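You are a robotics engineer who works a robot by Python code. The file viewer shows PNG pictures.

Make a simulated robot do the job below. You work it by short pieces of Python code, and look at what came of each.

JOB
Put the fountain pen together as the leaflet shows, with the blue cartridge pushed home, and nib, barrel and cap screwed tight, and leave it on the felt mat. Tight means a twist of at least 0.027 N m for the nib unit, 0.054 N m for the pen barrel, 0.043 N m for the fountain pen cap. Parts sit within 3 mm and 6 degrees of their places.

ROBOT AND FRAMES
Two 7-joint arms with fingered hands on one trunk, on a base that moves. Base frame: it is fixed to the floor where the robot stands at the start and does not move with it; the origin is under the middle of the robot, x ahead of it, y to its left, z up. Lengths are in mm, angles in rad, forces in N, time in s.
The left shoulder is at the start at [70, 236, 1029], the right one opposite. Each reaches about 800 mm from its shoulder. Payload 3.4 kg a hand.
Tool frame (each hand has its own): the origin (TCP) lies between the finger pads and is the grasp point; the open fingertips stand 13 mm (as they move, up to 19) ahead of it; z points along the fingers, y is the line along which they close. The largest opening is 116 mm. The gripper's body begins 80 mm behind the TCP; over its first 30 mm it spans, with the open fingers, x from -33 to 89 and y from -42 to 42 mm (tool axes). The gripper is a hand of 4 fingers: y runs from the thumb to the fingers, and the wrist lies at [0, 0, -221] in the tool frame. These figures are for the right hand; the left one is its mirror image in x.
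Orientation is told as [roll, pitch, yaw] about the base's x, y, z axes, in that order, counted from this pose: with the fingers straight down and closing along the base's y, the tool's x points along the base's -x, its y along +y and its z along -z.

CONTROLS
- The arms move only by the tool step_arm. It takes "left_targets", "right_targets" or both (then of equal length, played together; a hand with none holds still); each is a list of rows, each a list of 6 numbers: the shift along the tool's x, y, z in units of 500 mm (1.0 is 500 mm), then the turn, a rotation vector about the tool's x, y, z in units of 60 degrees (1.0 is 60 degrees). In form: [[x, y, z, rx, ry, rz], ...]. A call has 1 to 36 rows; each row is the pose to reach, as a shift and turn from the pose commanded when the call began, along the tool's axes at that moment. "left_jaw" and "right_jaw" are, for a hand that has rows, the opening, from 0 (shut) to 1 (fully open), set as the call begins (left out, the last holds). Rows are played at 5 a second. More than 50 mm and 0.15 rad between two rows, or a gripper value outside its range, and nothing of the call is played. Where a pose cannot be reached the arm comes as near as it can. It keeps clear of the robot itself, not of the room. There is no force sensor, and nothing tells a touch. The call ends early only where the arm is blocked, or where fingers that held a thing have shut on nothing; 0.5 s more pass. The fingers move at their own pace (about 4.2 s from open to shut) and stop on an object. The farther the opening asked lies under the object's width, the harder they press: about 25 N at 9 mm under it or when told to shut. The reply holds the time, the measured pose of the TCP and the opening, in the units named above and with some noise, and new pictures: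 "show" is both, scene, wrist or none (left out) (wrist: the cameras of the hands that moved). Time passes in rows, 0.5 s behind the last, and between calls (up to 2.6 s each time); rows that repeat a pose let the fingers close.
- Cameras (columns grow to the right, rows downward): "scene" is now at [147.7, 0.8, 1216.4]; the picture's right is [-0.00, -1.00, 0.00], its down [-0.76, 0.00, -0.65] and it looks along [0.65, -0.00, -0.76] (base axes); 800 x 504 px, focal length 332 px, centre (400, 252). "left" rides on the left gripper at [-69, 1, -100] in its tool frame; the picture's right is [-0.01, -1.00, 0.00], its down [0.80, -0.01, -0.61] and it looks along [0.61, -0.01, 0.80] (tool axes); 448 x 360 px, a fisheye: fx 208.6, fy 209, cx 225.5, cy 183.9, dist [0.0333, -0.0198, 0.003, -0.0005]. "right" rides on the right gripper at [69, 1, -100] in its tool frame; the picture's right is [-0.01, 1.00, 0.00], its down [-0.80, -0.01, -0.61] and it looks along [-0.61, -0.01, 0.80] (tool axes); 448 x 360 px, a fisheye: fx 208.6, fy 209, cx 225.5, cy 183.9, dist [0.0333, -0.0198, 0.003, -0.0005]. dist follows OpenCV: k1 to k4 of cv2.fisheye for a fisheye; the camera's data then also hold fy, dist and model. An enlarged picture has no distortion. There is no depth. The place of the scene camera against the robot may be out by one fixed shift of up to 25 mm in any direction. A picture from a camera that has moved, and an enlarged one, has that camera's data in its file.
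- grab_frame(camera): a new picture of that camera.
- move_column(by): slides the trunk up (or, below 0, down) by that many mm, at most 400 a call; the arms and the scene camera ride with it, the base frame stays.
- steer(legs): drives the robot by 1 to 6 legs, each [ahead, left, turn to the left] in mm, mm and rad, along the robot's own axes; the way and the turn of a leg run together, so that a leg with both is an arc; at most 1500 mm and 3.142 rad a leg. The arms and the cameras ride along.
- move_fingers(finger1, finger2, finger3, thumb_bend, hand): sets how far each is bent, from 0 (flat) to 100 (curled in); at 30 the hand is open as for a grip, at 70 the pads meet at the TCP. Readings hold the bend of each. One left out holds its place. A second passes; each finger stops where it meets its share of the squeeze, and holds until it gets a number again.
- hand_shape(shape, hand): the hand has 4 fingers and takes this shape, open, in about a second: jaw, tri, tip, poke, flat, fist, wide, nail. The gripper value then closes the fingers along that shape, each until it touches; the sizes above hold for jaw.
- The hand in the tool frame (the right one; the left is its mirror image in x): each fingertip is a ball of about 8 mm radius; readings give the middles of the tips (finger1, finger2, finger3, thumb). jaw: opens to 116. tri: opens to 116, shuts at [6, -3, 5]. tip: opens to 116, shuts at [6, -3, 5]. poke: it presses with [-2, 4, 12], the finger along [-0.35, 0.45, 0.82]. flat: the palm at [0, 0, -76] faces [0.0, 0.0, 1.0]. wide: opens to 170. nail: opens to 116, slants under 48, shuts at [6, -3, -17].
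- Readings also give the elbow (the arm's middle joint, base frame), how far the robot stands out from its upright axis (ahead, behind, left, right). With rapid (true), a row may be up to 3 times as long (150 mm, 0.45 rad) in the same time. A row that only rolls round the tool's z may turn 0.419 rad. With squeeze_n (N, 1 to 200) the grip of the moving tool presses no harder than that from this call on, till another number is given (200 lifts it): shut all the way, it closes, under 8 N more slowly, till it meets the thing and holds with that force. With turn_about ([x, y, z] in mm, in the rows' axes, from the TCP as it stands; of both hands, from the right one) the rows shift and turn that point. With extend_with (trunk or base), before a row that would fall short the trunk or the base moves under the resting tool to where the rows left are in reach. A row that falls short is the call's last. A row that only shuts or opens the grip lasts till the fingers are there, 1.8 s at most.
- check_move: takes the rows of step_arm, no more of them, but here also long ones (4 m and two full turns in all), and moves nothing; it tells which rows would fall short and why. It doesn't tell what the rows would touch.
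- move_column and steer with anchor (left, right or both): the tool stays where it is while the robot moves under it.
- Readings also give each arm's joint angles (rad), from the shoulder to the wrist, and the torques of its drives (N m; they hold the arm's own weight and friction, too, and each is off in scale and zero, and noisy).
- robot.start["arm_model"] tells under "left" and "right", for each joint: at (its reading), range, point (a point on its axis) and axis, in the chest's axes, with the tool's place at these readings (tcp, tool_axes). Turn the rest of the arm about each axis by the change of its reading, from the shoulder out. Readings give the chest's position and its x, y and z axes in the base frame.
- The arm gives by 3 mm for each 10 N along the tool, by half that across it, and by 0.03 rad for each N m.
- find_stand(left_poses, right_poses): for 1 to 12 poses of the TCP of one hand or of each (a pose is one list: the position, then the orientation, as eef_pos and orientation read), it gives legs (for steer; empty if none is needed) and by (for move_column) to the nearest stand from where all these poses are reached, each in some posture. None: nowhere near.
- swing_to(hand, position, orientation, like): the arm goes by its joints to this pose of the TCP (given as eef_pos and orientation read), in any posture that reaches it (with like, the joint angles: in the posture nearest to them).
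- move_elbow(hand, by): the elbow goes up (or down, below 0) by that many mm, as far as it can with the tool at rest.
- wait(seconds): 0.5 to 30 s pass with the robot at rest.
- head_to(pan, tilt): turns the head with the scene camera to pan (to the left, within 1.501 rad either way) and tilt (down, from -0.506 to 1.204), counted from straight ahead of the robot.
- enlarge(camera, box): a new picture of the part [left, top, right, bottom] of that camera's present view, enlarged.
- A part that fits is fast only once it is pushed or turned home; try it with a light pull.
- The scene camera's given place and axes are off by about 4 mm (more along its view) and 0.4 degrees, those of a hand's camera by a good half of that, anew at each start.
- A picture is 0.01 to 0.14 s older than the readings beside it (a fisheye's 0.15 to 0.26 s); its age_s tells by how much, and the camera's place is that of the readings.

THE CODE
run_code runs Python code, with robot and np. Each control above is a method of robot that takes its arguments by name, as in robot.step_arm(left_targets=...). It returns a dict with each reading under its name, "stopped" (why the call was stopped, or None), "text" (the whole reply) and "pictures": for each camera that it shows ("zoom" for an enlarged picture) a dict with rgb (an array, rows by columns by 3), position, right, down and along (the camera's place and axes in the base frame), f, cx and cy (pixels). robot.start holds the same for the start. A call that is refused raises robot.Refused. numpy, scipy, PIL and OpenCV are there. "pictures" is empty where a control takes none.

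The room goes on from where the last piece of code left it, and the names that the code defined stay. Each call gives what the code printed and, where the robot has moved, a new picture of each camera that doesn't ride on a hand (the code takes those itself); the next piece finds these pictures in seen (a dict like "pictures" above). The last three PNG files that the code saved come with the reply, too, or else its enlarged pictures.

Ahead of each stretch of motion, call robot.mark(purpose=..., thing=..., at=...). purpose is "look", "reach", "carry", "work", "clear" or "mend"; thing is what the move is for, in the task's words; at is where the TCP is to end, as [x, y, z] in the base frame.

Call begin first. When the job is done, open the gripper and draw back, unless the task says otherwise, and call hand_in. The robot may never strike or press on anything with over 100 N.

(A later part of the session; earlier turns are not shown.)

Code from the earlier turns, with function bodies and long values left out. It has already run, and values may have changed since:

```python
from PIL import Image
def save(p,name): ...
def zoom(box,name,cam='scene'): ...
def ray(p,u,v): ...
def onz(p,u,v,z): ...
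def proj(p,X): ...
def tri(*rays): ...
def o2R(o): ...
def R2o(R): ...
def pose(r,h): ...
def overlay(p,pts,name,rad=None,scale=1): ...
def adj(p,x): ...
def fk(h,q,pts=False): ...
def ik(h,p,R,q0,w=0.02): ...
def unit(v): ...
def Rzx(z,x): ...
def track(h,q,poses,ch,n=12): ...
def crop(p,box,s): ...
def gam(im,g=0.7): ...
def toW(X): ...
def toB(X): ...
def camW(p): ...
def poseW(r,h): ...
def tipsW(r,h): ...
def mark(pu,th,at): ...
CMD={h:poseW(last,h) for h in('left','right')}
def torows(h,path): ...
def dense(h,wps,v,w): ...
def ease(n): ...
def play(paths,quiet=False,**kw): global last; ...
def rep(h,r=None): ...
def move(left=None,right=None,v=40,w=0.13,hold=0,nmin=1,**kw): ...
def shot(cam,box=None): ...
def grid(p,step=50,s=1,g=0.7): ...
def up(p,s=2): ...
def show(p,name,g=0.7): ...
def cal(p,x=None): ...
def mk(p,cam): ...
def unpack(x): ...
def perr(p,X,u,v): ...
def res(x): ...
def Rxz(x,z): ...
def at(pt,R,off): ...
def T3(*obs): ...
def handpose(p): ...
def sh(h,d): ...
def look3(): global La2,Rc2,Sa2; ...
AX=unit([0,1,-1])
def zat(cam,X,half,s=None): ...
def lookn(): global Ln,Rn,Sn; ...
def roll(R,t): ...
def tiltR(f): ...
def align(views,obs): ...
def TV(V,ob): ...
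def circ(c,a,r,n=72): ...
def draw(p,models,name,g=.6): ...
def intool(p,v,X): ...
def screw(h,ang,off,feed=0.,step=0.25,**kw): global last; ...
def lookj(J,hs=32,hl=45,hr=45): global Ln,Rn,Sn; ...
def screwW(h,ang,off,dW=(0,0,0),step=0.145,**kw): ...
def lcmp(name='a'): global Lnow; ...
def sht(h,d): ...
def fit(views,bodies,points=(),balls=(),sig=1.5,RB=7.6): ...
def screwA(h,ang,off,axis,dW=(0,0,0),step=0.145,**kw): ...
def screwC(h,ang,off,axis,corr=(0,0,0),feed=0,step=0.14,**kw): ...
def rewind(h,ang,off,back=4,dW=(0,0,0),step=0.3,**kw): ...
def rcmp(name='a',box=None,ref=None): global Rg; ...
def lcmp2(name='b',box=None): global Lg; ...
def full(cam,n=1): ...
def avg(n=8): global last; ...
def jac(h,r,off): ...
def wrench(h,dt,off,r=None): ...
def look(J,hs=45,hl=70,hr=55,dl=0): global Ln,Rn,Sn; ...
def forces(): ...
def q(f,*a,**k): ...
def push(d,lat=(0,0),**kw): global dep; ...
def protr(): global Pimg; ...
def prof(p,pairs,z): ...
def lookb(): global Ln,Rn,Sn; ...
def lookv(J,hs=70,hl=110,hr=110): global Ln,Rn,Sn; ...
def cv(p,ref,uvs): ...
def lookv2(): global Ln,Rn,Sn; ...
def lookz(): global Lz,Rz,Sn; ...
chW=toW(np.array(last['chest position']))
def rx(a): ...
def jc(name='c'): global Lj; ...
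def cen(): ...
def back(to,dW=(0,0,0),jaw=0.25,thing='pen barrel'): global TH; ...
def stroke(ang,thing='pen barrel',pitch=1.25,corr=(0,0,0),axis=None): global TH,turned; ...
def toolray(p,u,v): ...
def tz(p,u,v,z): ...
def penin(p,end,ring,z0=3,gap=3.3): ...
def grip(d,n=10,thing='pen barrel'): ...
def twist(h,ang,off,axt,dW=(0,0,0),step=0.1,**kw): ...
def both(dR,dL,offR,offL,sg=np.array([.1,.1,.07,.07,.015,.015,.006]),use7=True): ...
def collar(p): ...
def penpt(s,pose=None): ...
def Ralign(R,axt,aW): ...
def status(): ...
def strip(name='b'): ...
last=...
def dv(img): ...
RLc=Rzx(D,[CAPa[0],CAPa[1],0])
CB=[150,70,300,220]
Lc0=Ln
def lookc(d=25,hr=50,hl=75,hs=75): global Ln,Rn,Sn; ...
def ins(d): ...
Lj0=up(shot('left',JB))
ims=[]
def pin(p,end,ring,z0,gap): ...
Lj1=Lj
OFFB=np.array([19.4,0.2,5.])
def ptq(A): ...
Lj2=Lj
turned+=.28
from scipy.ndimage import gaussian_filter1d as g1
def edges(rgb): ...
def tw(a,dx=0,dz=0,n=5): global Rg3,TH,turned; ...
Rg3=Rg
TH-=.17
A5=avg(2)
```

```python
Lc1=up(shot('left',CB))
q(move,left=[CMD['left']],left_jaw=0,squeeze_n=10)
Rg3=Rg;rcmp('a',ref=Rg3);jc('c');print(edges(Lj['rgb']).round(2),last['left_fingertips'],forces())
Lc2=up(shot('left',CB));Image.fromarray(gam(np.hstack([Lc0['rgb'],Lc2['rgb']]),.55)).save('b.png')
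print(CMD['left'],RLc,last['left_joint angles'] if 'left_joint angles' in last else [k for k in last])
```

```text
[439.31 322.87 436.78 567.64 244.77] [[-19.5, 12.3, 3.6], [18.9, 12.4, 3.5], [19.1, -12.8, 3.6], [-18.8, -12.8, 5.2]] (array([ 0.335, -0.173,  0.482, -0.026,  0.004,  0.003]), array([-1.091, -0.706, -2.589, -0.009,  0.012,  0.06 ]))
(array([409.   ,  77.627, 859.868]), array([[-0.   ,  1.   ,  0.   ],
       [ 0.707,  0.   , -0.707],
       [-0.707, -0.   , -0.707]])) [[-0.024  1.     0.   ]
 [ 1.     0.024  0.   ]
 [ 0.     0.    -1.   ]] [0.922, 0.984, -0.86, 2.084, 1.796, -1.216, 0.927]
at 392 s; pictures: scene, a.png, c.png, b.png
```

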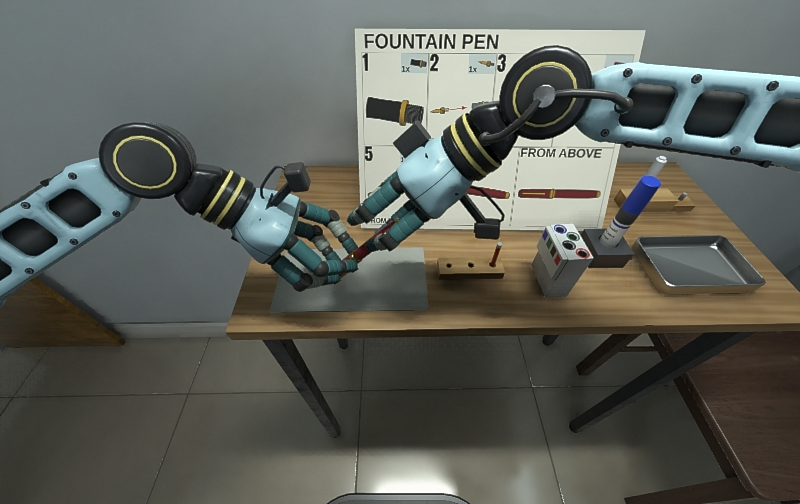

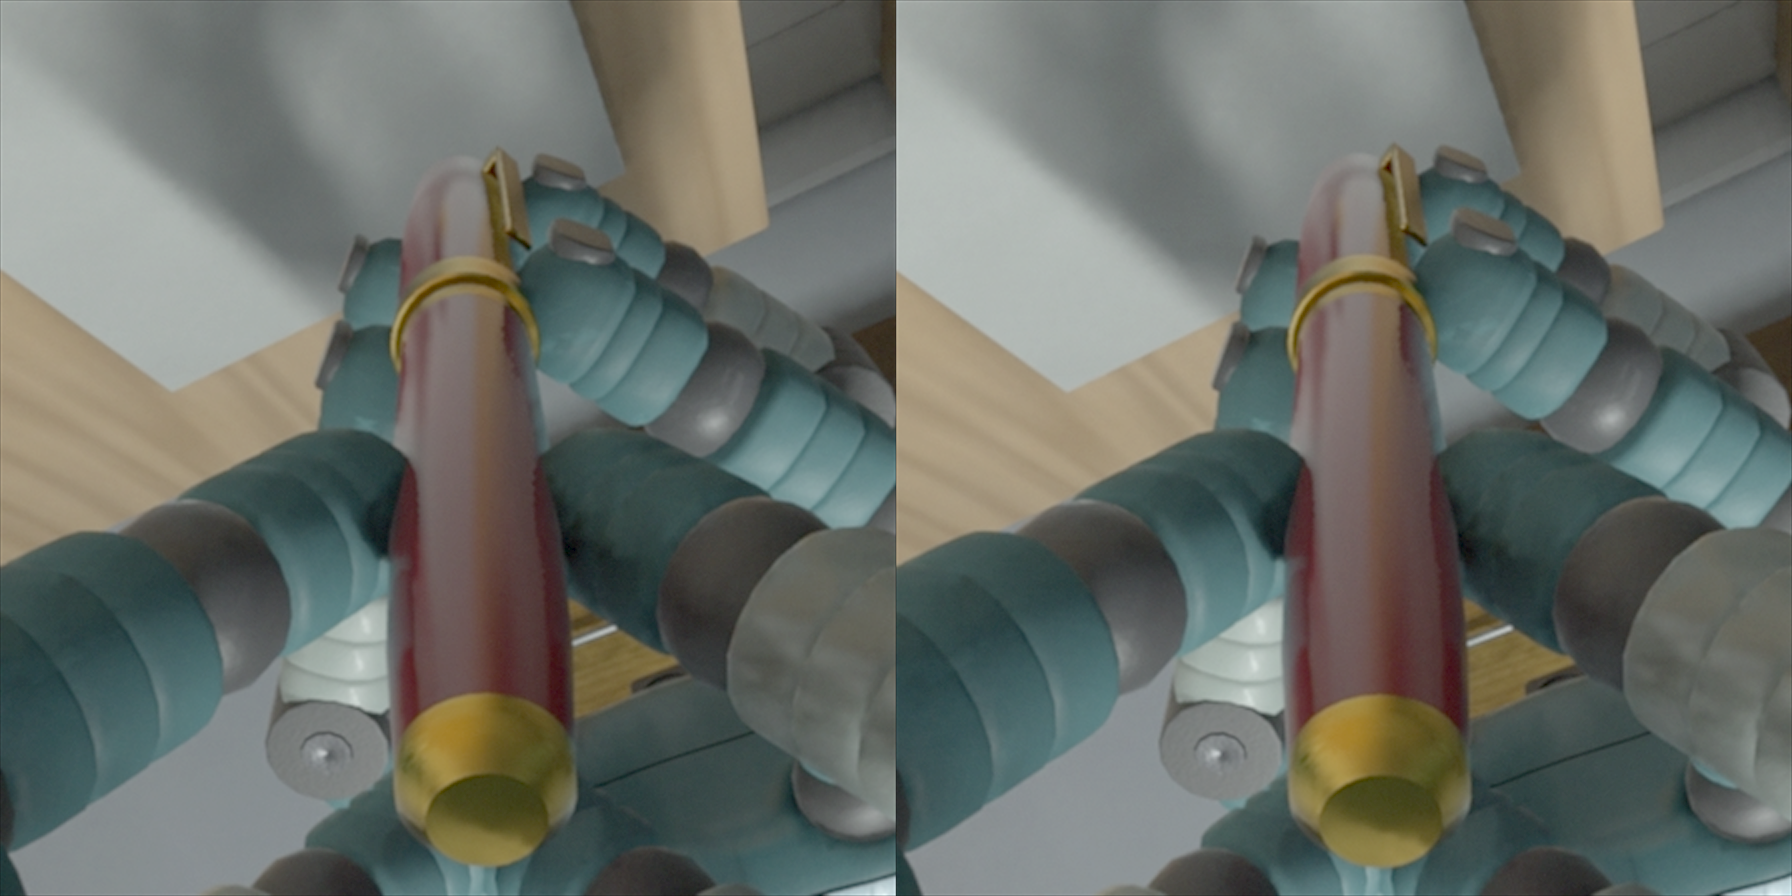

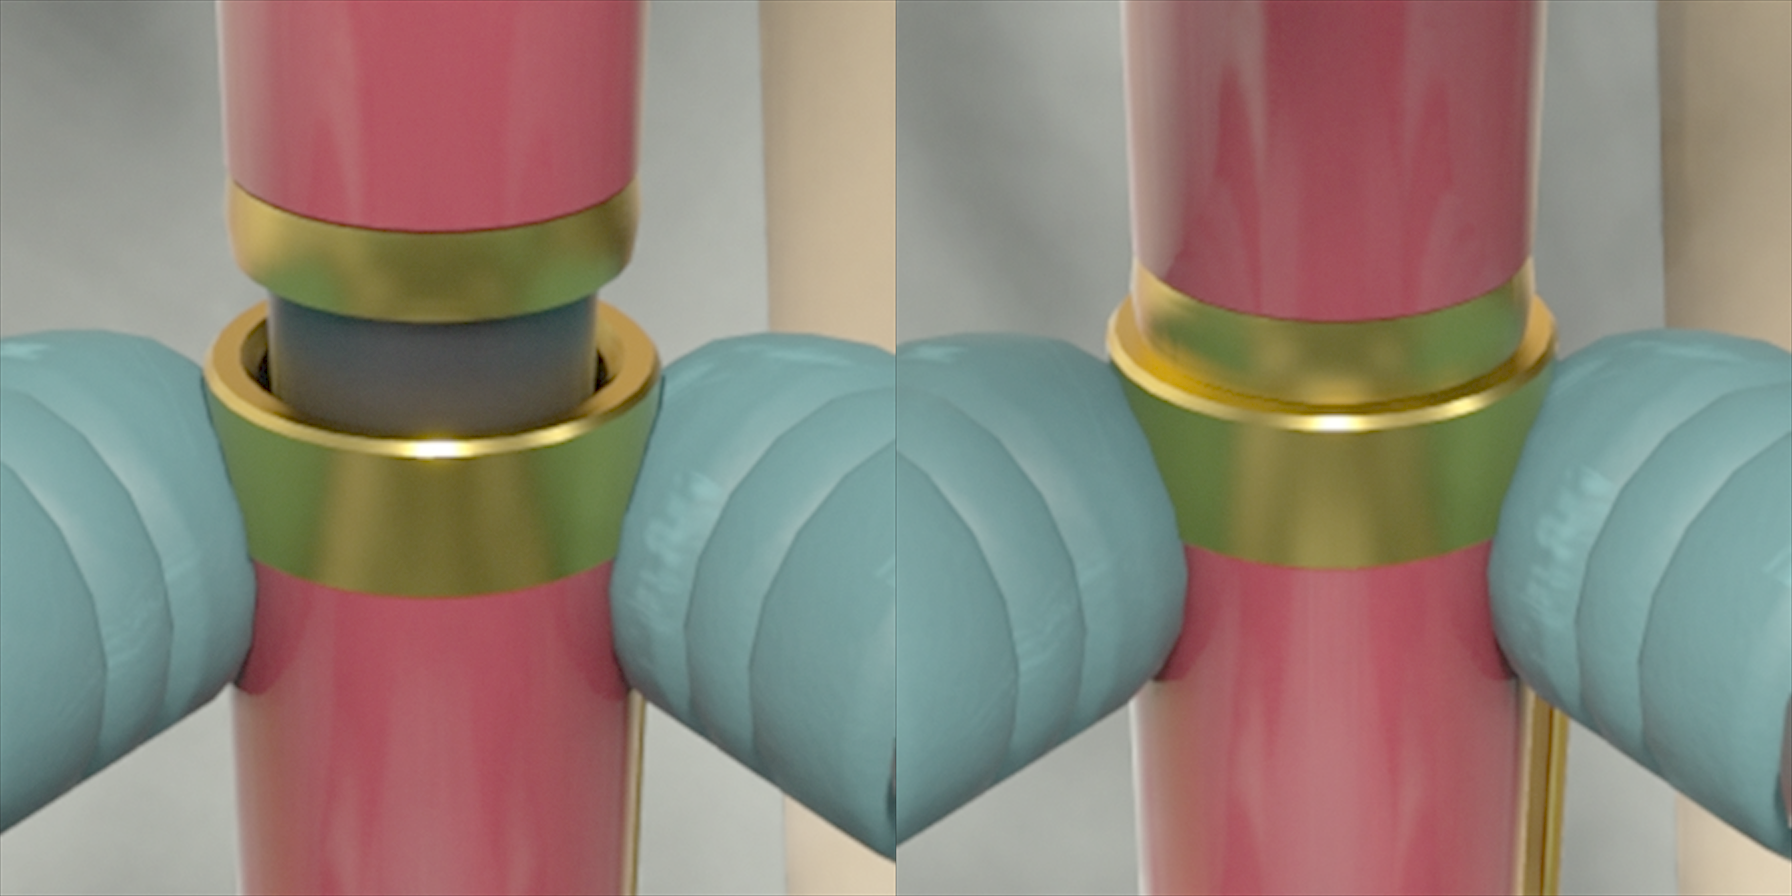

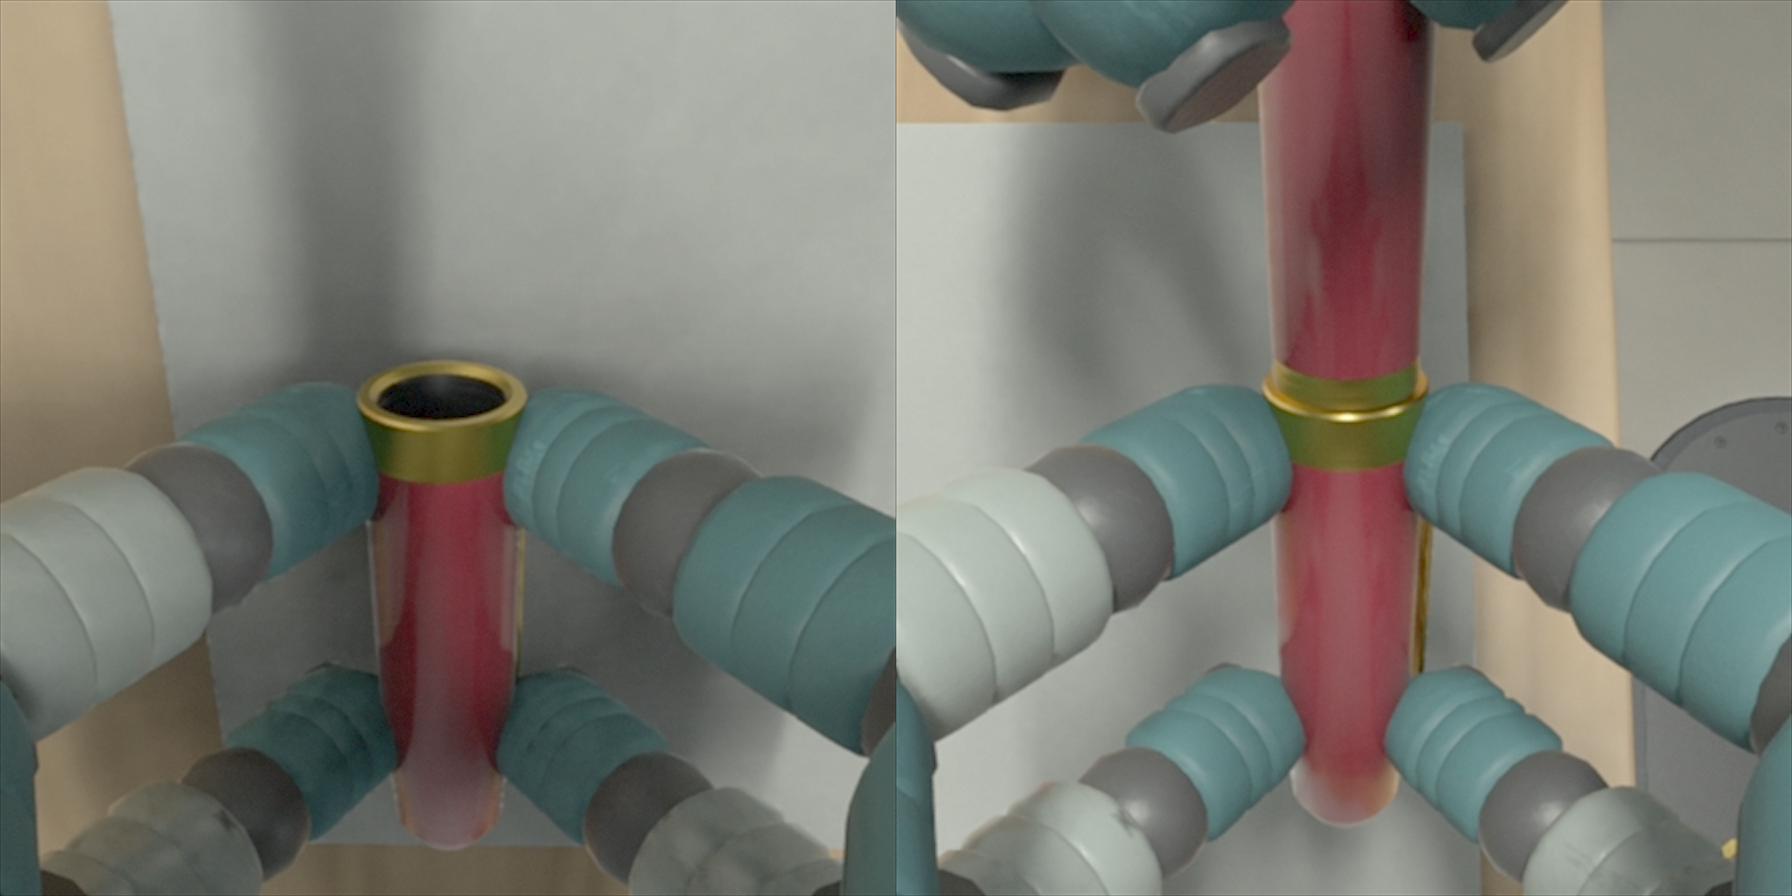

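```python
tg=sh('right',-AX*120)
print(track('right',last['right_joint angles'],[('out',)+tg],chW).round(2))
RLd=np.array([[0,1,0],[1,0,0],[0,0,-1.]])
track('left',last['left_joint angles'],[('over',[440,112,825],RLd),('down',[440,112,797],RLd)],chW)
mark('clear','fountain pen',tg[0])
q(move,right=[CMD['right']],right_jaw=0.3)
Rg3=Rg;rcmp('a',ref=Rg3);print(last['left_fingertips'],last['right_fingertips'])
move(right=[tg],v=22)
jc('c');print(edges(Lj['rgb']).round(2),last['left_fingertips'],forces())
Lc3=up(shot('left',[120,0,330,215]));Image.fromarray(gam(Lc3['rgb'],.55)).save('b.png')
```

```text
right out [ 1.94  0.94 -1.59  1.92 -0.82  1.1   1.35] err 0.0 elbow [ 236. -439. 1096.]
[ 1.94  0.94 -1.59  1.92 -0.82  1.1   1.35]
left over [ 1.31  0.61 -1.22  1.84  1.41 -1.81  1.17] err 0.0 elbow [298. 373. 978.]
left down [ 1.26  0.62 -1.26  1.84  1.36 -1.76  1.16] err 0.0 elbow [294. 375. 967.]
[[-19.2, 13.1, 2.7], [18.9, 12.4, 3.5], [19.1, -12.8, 3.6], [-18.8, -12.8, 5.2]] [[19.8, 25.7, 4.6], [-18.5, 25.5, 3.9], [-19.0, -24.8, 4.1], [19.0, -25.5, 4.1]]
["right joints allow a turn about the tool's z of: [2.269, -4.538]"]
right p [ 417.   -46.8 1004.6] err [-1.3  0.2 -1.2] [0.002 0.004 0.001] gap 36.5 bend [58.0, 58.0, 58.0, 57.0] 
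  tips [[19.8, 25.7, 4.6], [-18.5, 25.5, 3.9], [-19.0, -24.8, 4.1], [19.0, -25.5, 4.1]] 
  q [1.939, 0.951, -1.569, 1.932, -0.829, 1.108, 1.365] tq [9.69, -1.26, 6.56, -1.0, 0.32, -0.31, 0.05] chest z 1027.1
[440.2  315.74 436.22 560.88 245.14] [[-19.2, 13.1, 2.7], [18.9, 12.4, 3.5], [19.1, -12.8, 3.6], [-18.8, -12.8, 5.2]] (array([-0.23 , -0.046, -0.389, -0.062,  0.003, -0.027]), array([ 0.204, -0.157, -2.217, -0.019,  0.016,  0.019]))
at 395 s; pictures: scene, a.png, c.png, b.png
```

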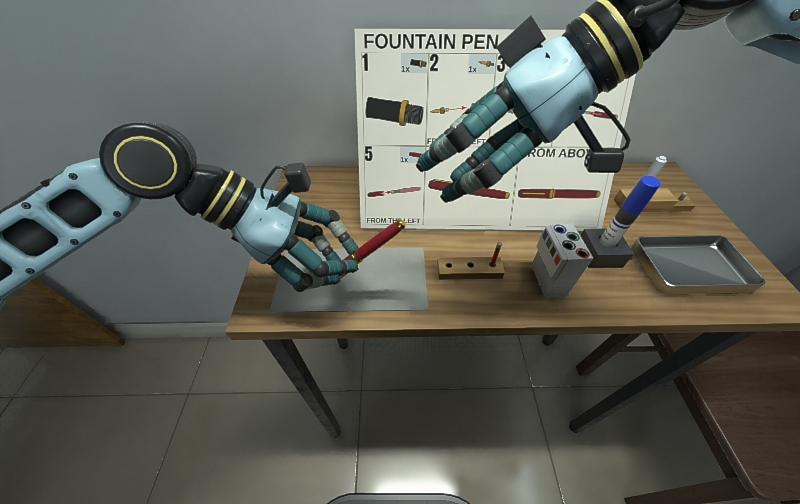

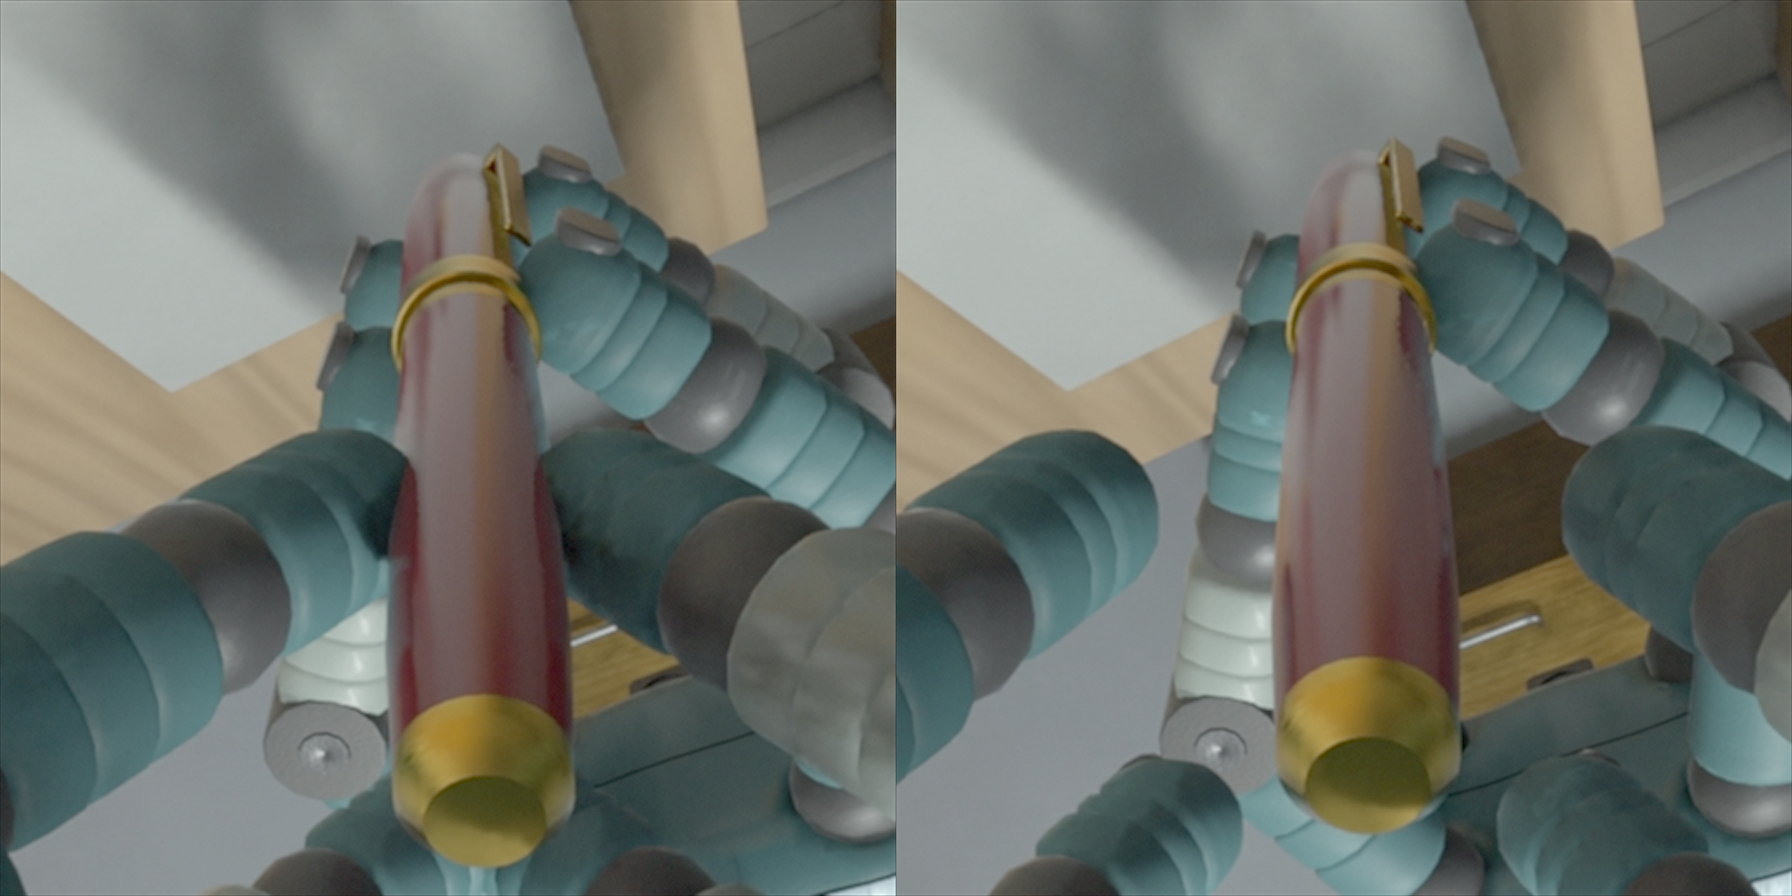

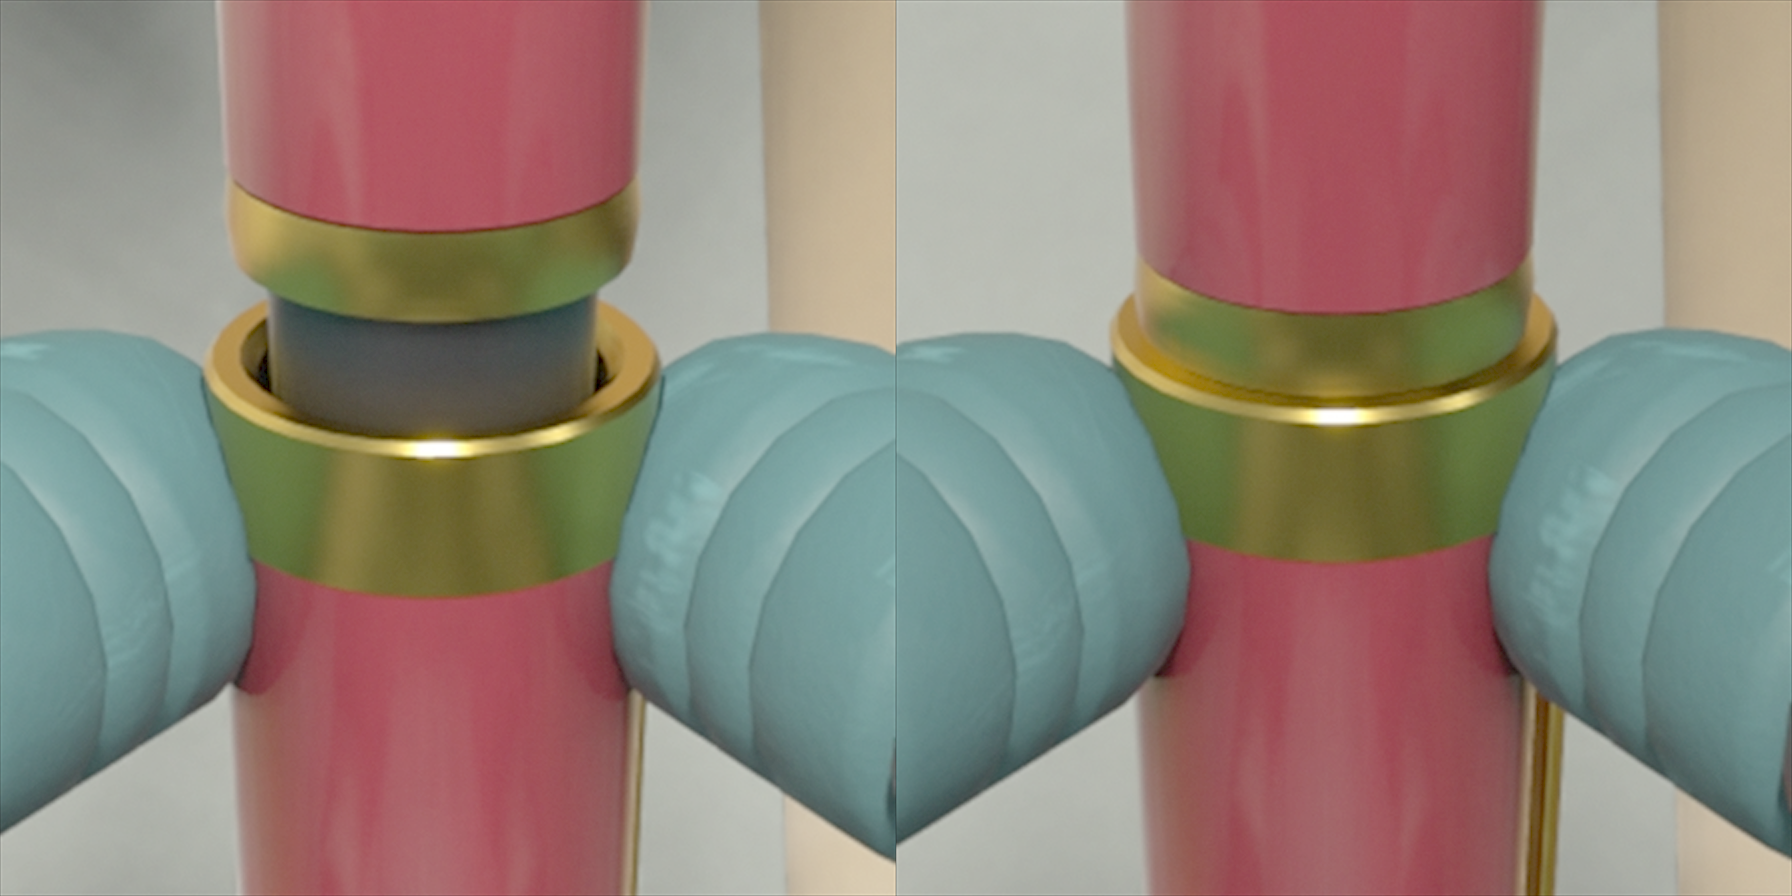

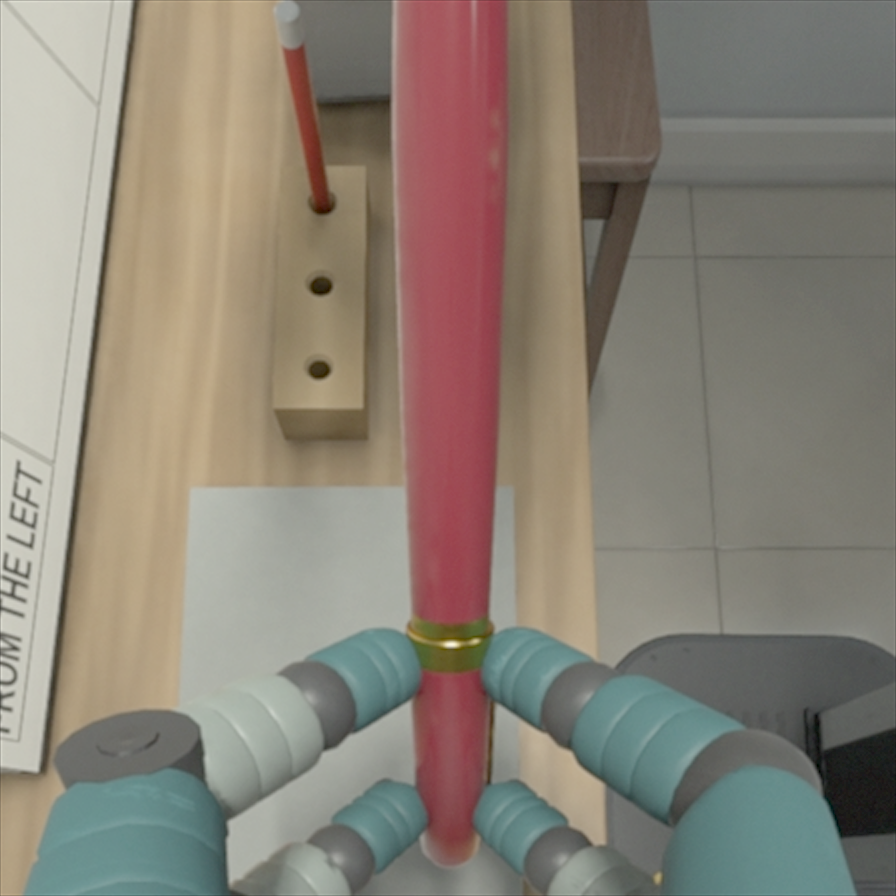

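```python
PD=np.array([440,112,797.5])
mark('carry','fountain pen',PD)
move(left=[(PD+[0,0,22],RLd),(PD+[0,0,4],RLd)],v=14,w=0.08)
F0=np.array(last['left_joint torques']);print(forces()[0])
jc('c');print(edges(Lj['rgb']).round(2))
S=zat('scene',np.array([440,75,790.]),90);Image.fromarray(gam(S['rgb'],.7)).save('a.png')
Rz=zat('right',np.array([440,75,790.]),70);Image.fromarray(gam(Rz['rgb'],.7)).save('b.png')
```

```text
["left joints allow a turn about the tool's z of: [4.189, -1.92]"]
left p [440.  110.9 804.1] err [-0.  -1.1  2.6] [-0.     0.001  0.001] gap 11.9 bend [67.0, 67.0, 67.0, 66.0] 
  tips [[-19.2, 13.1, 2.7], [18.9, 12.4, 3.5], [19.1, -12.8, 3.6], [-18.8, -12.8, 5.2]] 
  q [1.267, 0.613, -1.23, 1.848, 1.372, -1.791, 1.168] tq [11.54, 0.46, 5.92, 0.98, -0.01, 0.16, 0.05] chest z 1027.7
[ 1.654  0.005 -3.516 -0.142  0.027 -0.037]
[441.7  313.95 433.68 560.76 246.81]
at 399 s; pictures: scene, c.png, a.png, b.png
```

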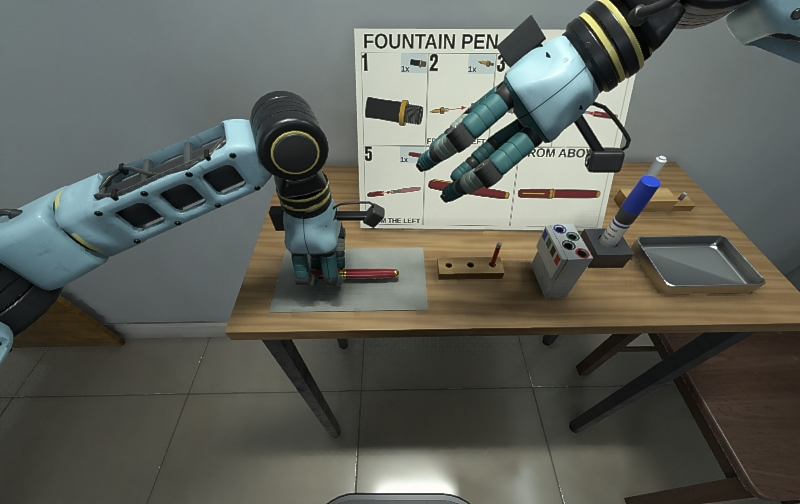

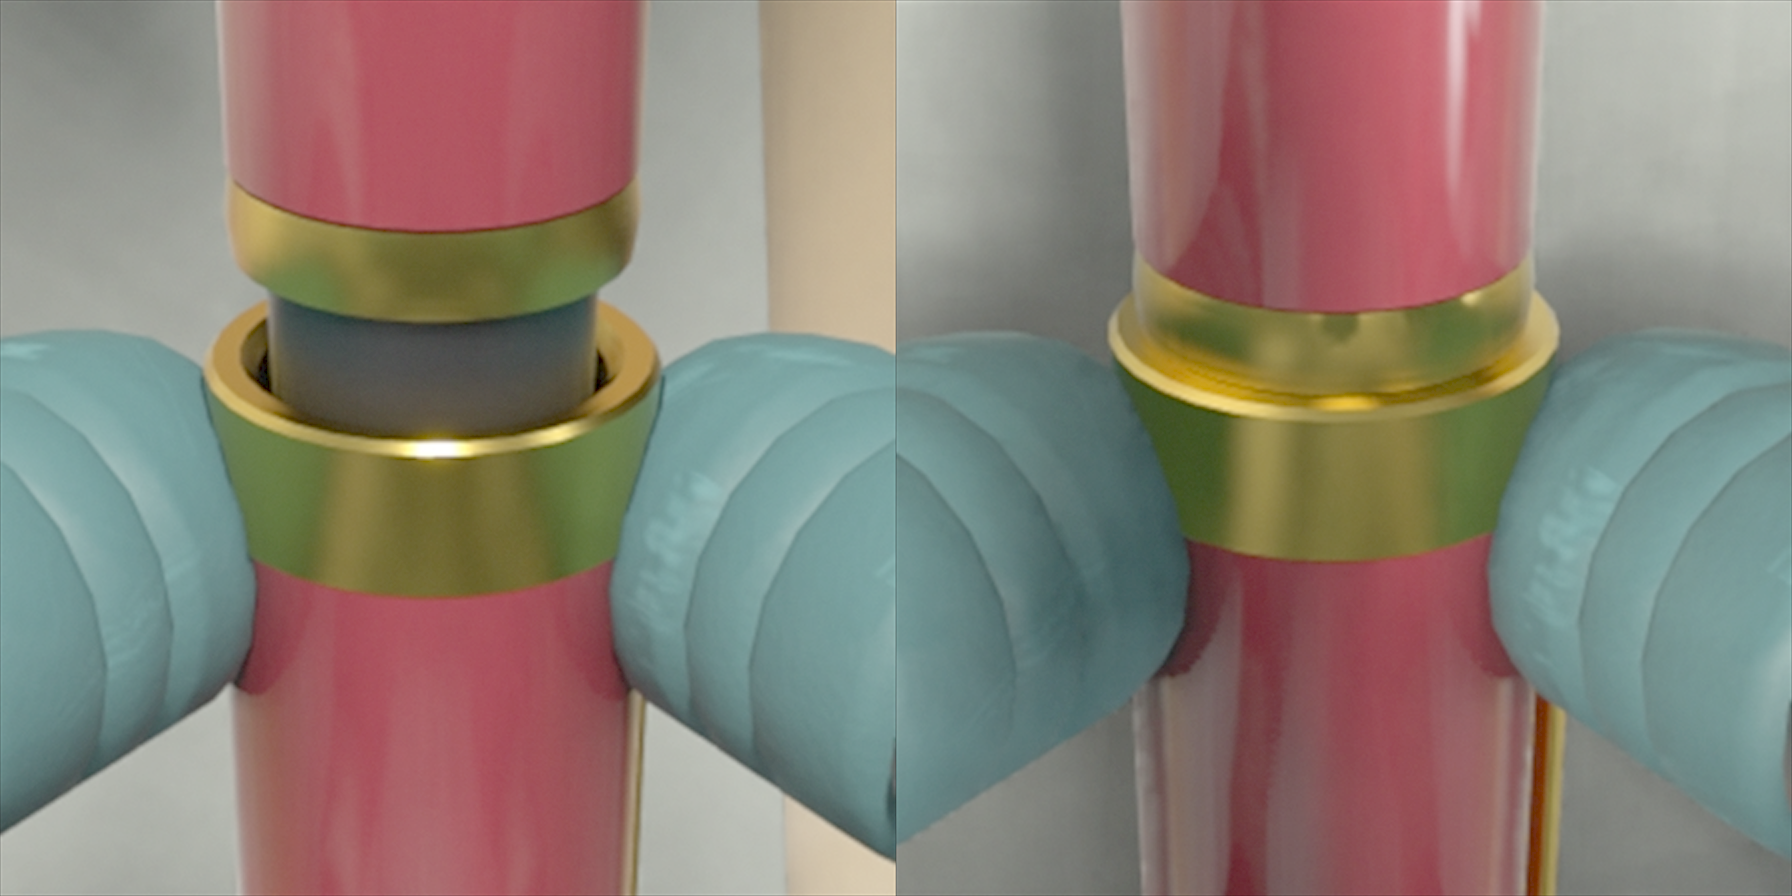

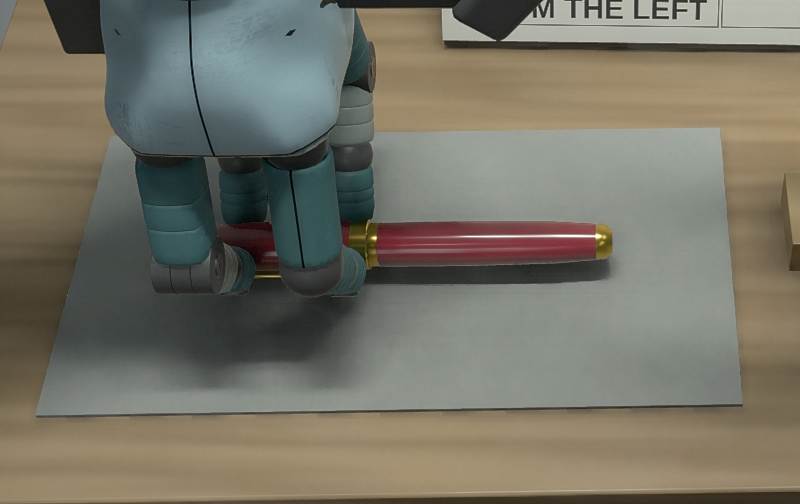

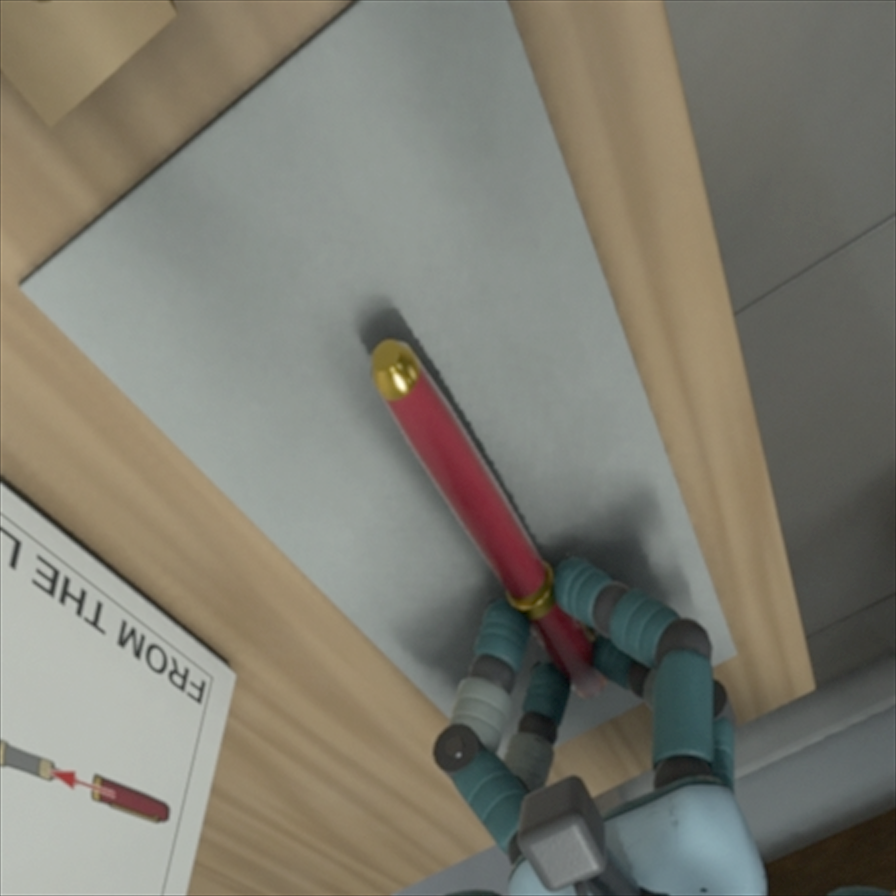

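```python
move(left=[(PD,RLd)],v=2,hold=2)
print(np.array(last['left_joint torques'])-F0,forces()[0])
jc('c');print(edges(Lj['rgb']).round(2))
S=zat('scene',np.array([440,75,790.]),90);Image.fromarray(gam(S['rgb'],.7)).save('a.png')
Rz=zat('right',np.array([440,75,790.]),70);Image.fromarray(gam(Rz['rgb'],.7)).save('b.png')
```

```text
["left joints allow a turn about the tool's z of: [4.189, -1.92]"]
left p [439.8 111.7 798.6] err [-0.2 -0.3  1.1] [-0.     0.001  0.001] gap 12.0 bend [67.0, 67.0, 67.0, 66.0] 
  tips [[-19.2, 13.1, 2.7], [18.9, 12.4, 3.5], [19.1, -12.8, 3.6], [-19.2, -12.9, 3.5]] 
  q [1.258, 0.616, -1.234, 1.85, 1.363, -1.782, 1.166] tq [11.65, 0.9, 5.96, 1.03, -0.02, 0.05, 0.03] chest z 1027.7
[ 0.11  0.44  0.04  0.05 -0.01 -0.11 -0.02] [ 2.131 -0.053 -3.863 -0.128  0.025 -0.017]
[441.67 313.91 433.71 560.72 246.81]
at 400 s; pictures: scene, c.png, a.png, b.png
```

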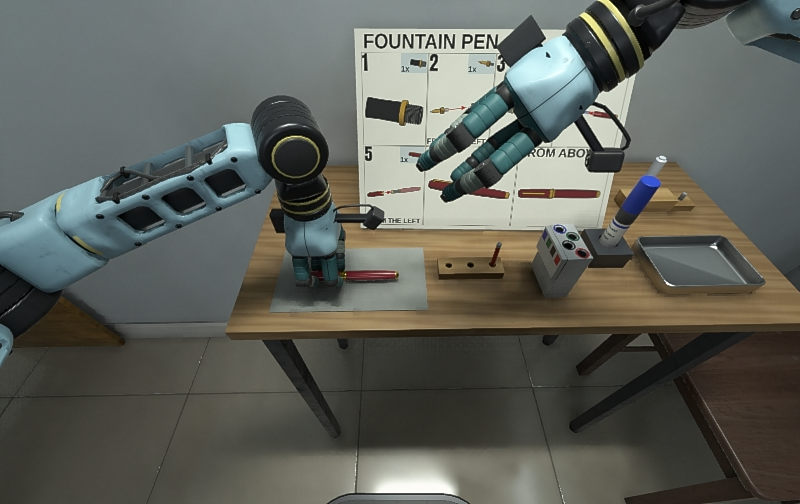

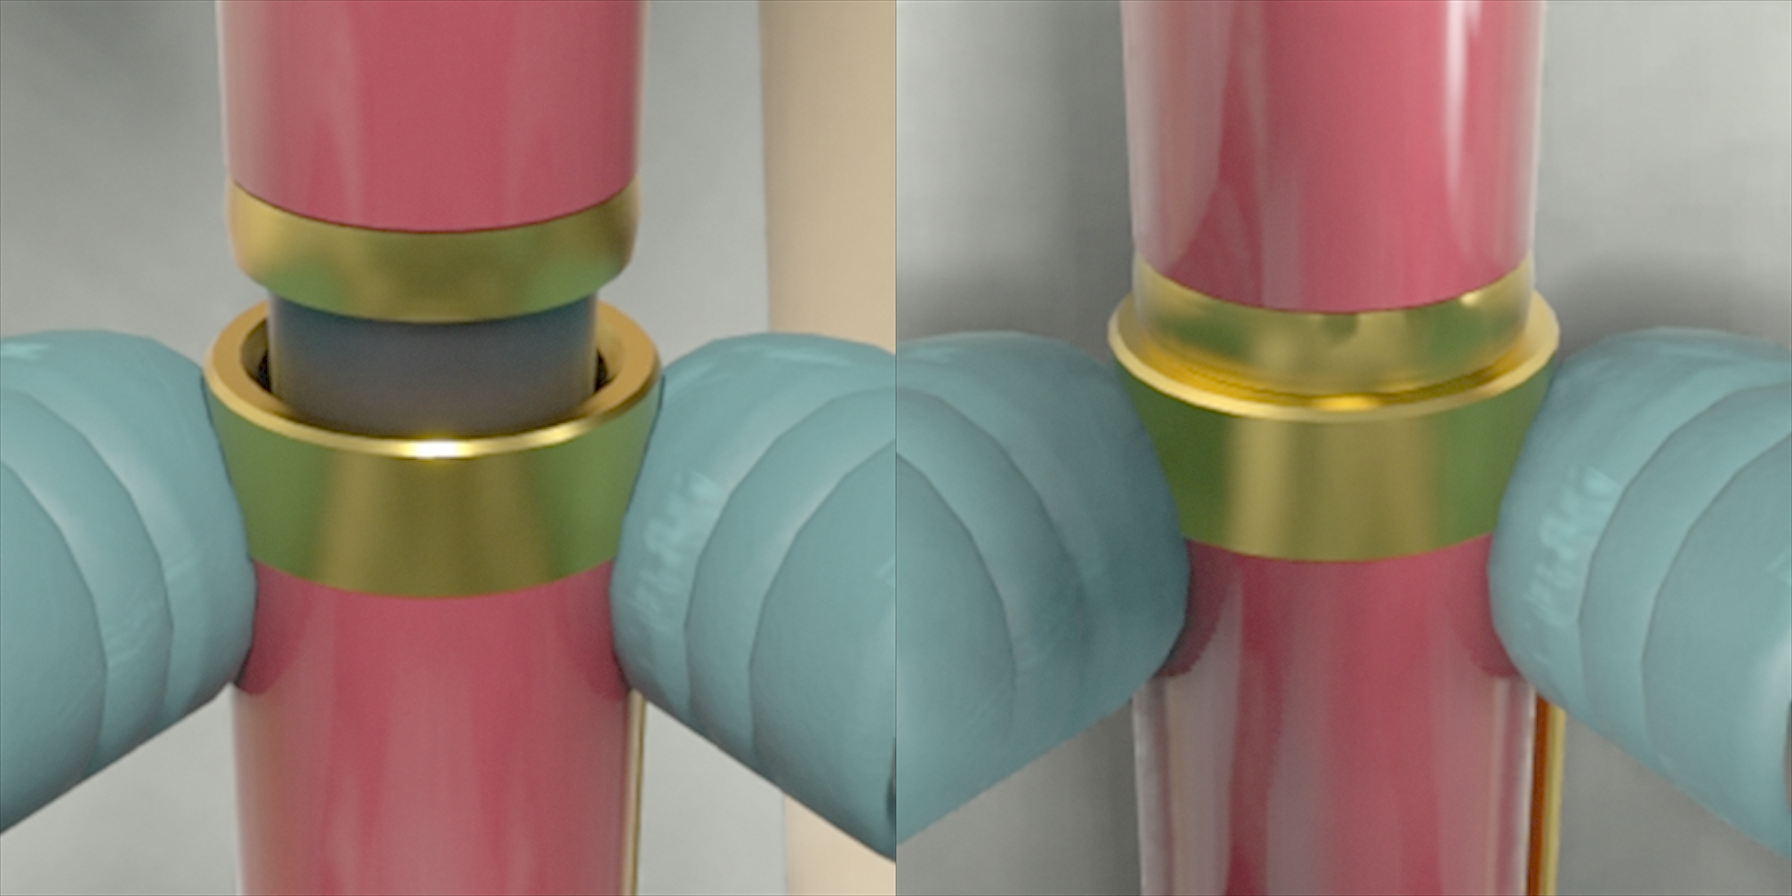

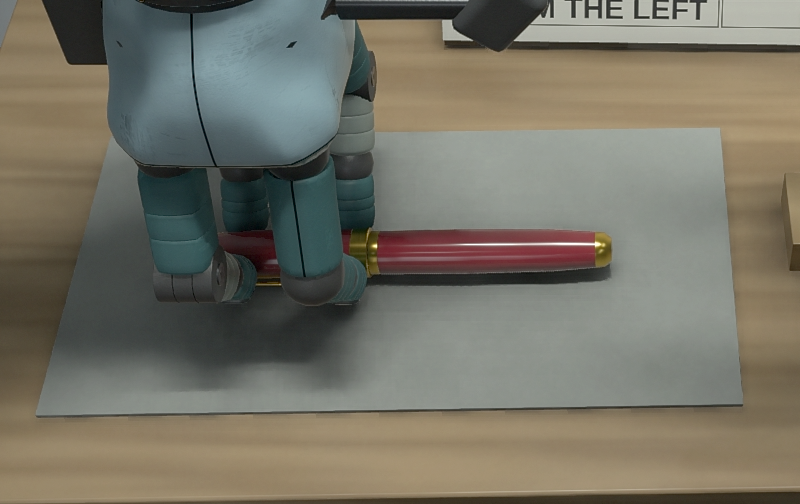

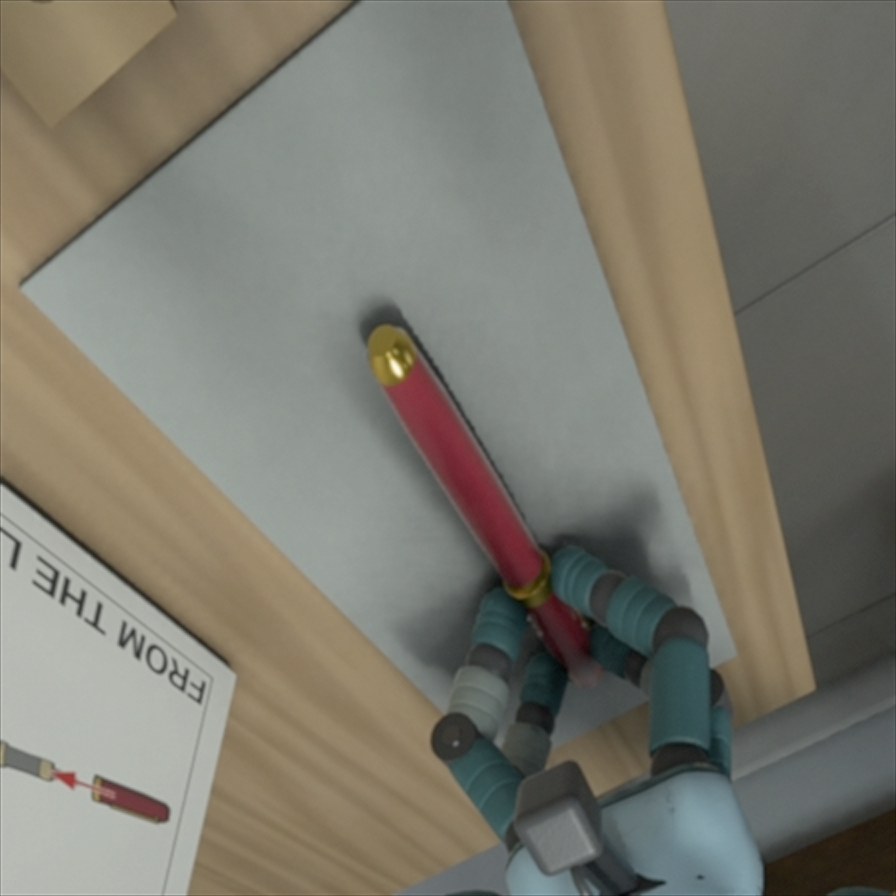

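```python
e0=edges(Lj['rgb'])
for dz in (1.7,3.0):
    q(move,left=[(PD-[0,0,dz],RLd)],v=2,hold=2)
    dt=np.array(last['left_joint torques'])-F0;jc('c');e=edges(Lj['rgb'])
    print(dz,dt.round(2),forces()[0],(e-e0).round(2))
    if abs(dt[0])>.7 or abs(e[1]-e0[1])>1: break
S=zat('scene',np.array([440,75,790.]),90);Image.fromarray(gam(S['rgb'],.7)).save('a.png')
```

```text
1.7 [-0.65 -0.42 -0.93 -0.53  0.06 -0.08 -0.03] [ 2.034 -0.013 -1.114 -0.078  0.031 -0.008] [-13.95   0.08  -9.06   0.75   0.67]
3.0 [-1.17  0.64 -1.34 -0.42  0.04 -0.23 -0.02] [ 2.848 -0.33   0.001 -0.103  0.026 -0.012] [-12.52  -4.85  -8.22  -3.37   1.48]
at 401 s; pictures: scene, c.png, a.png
```

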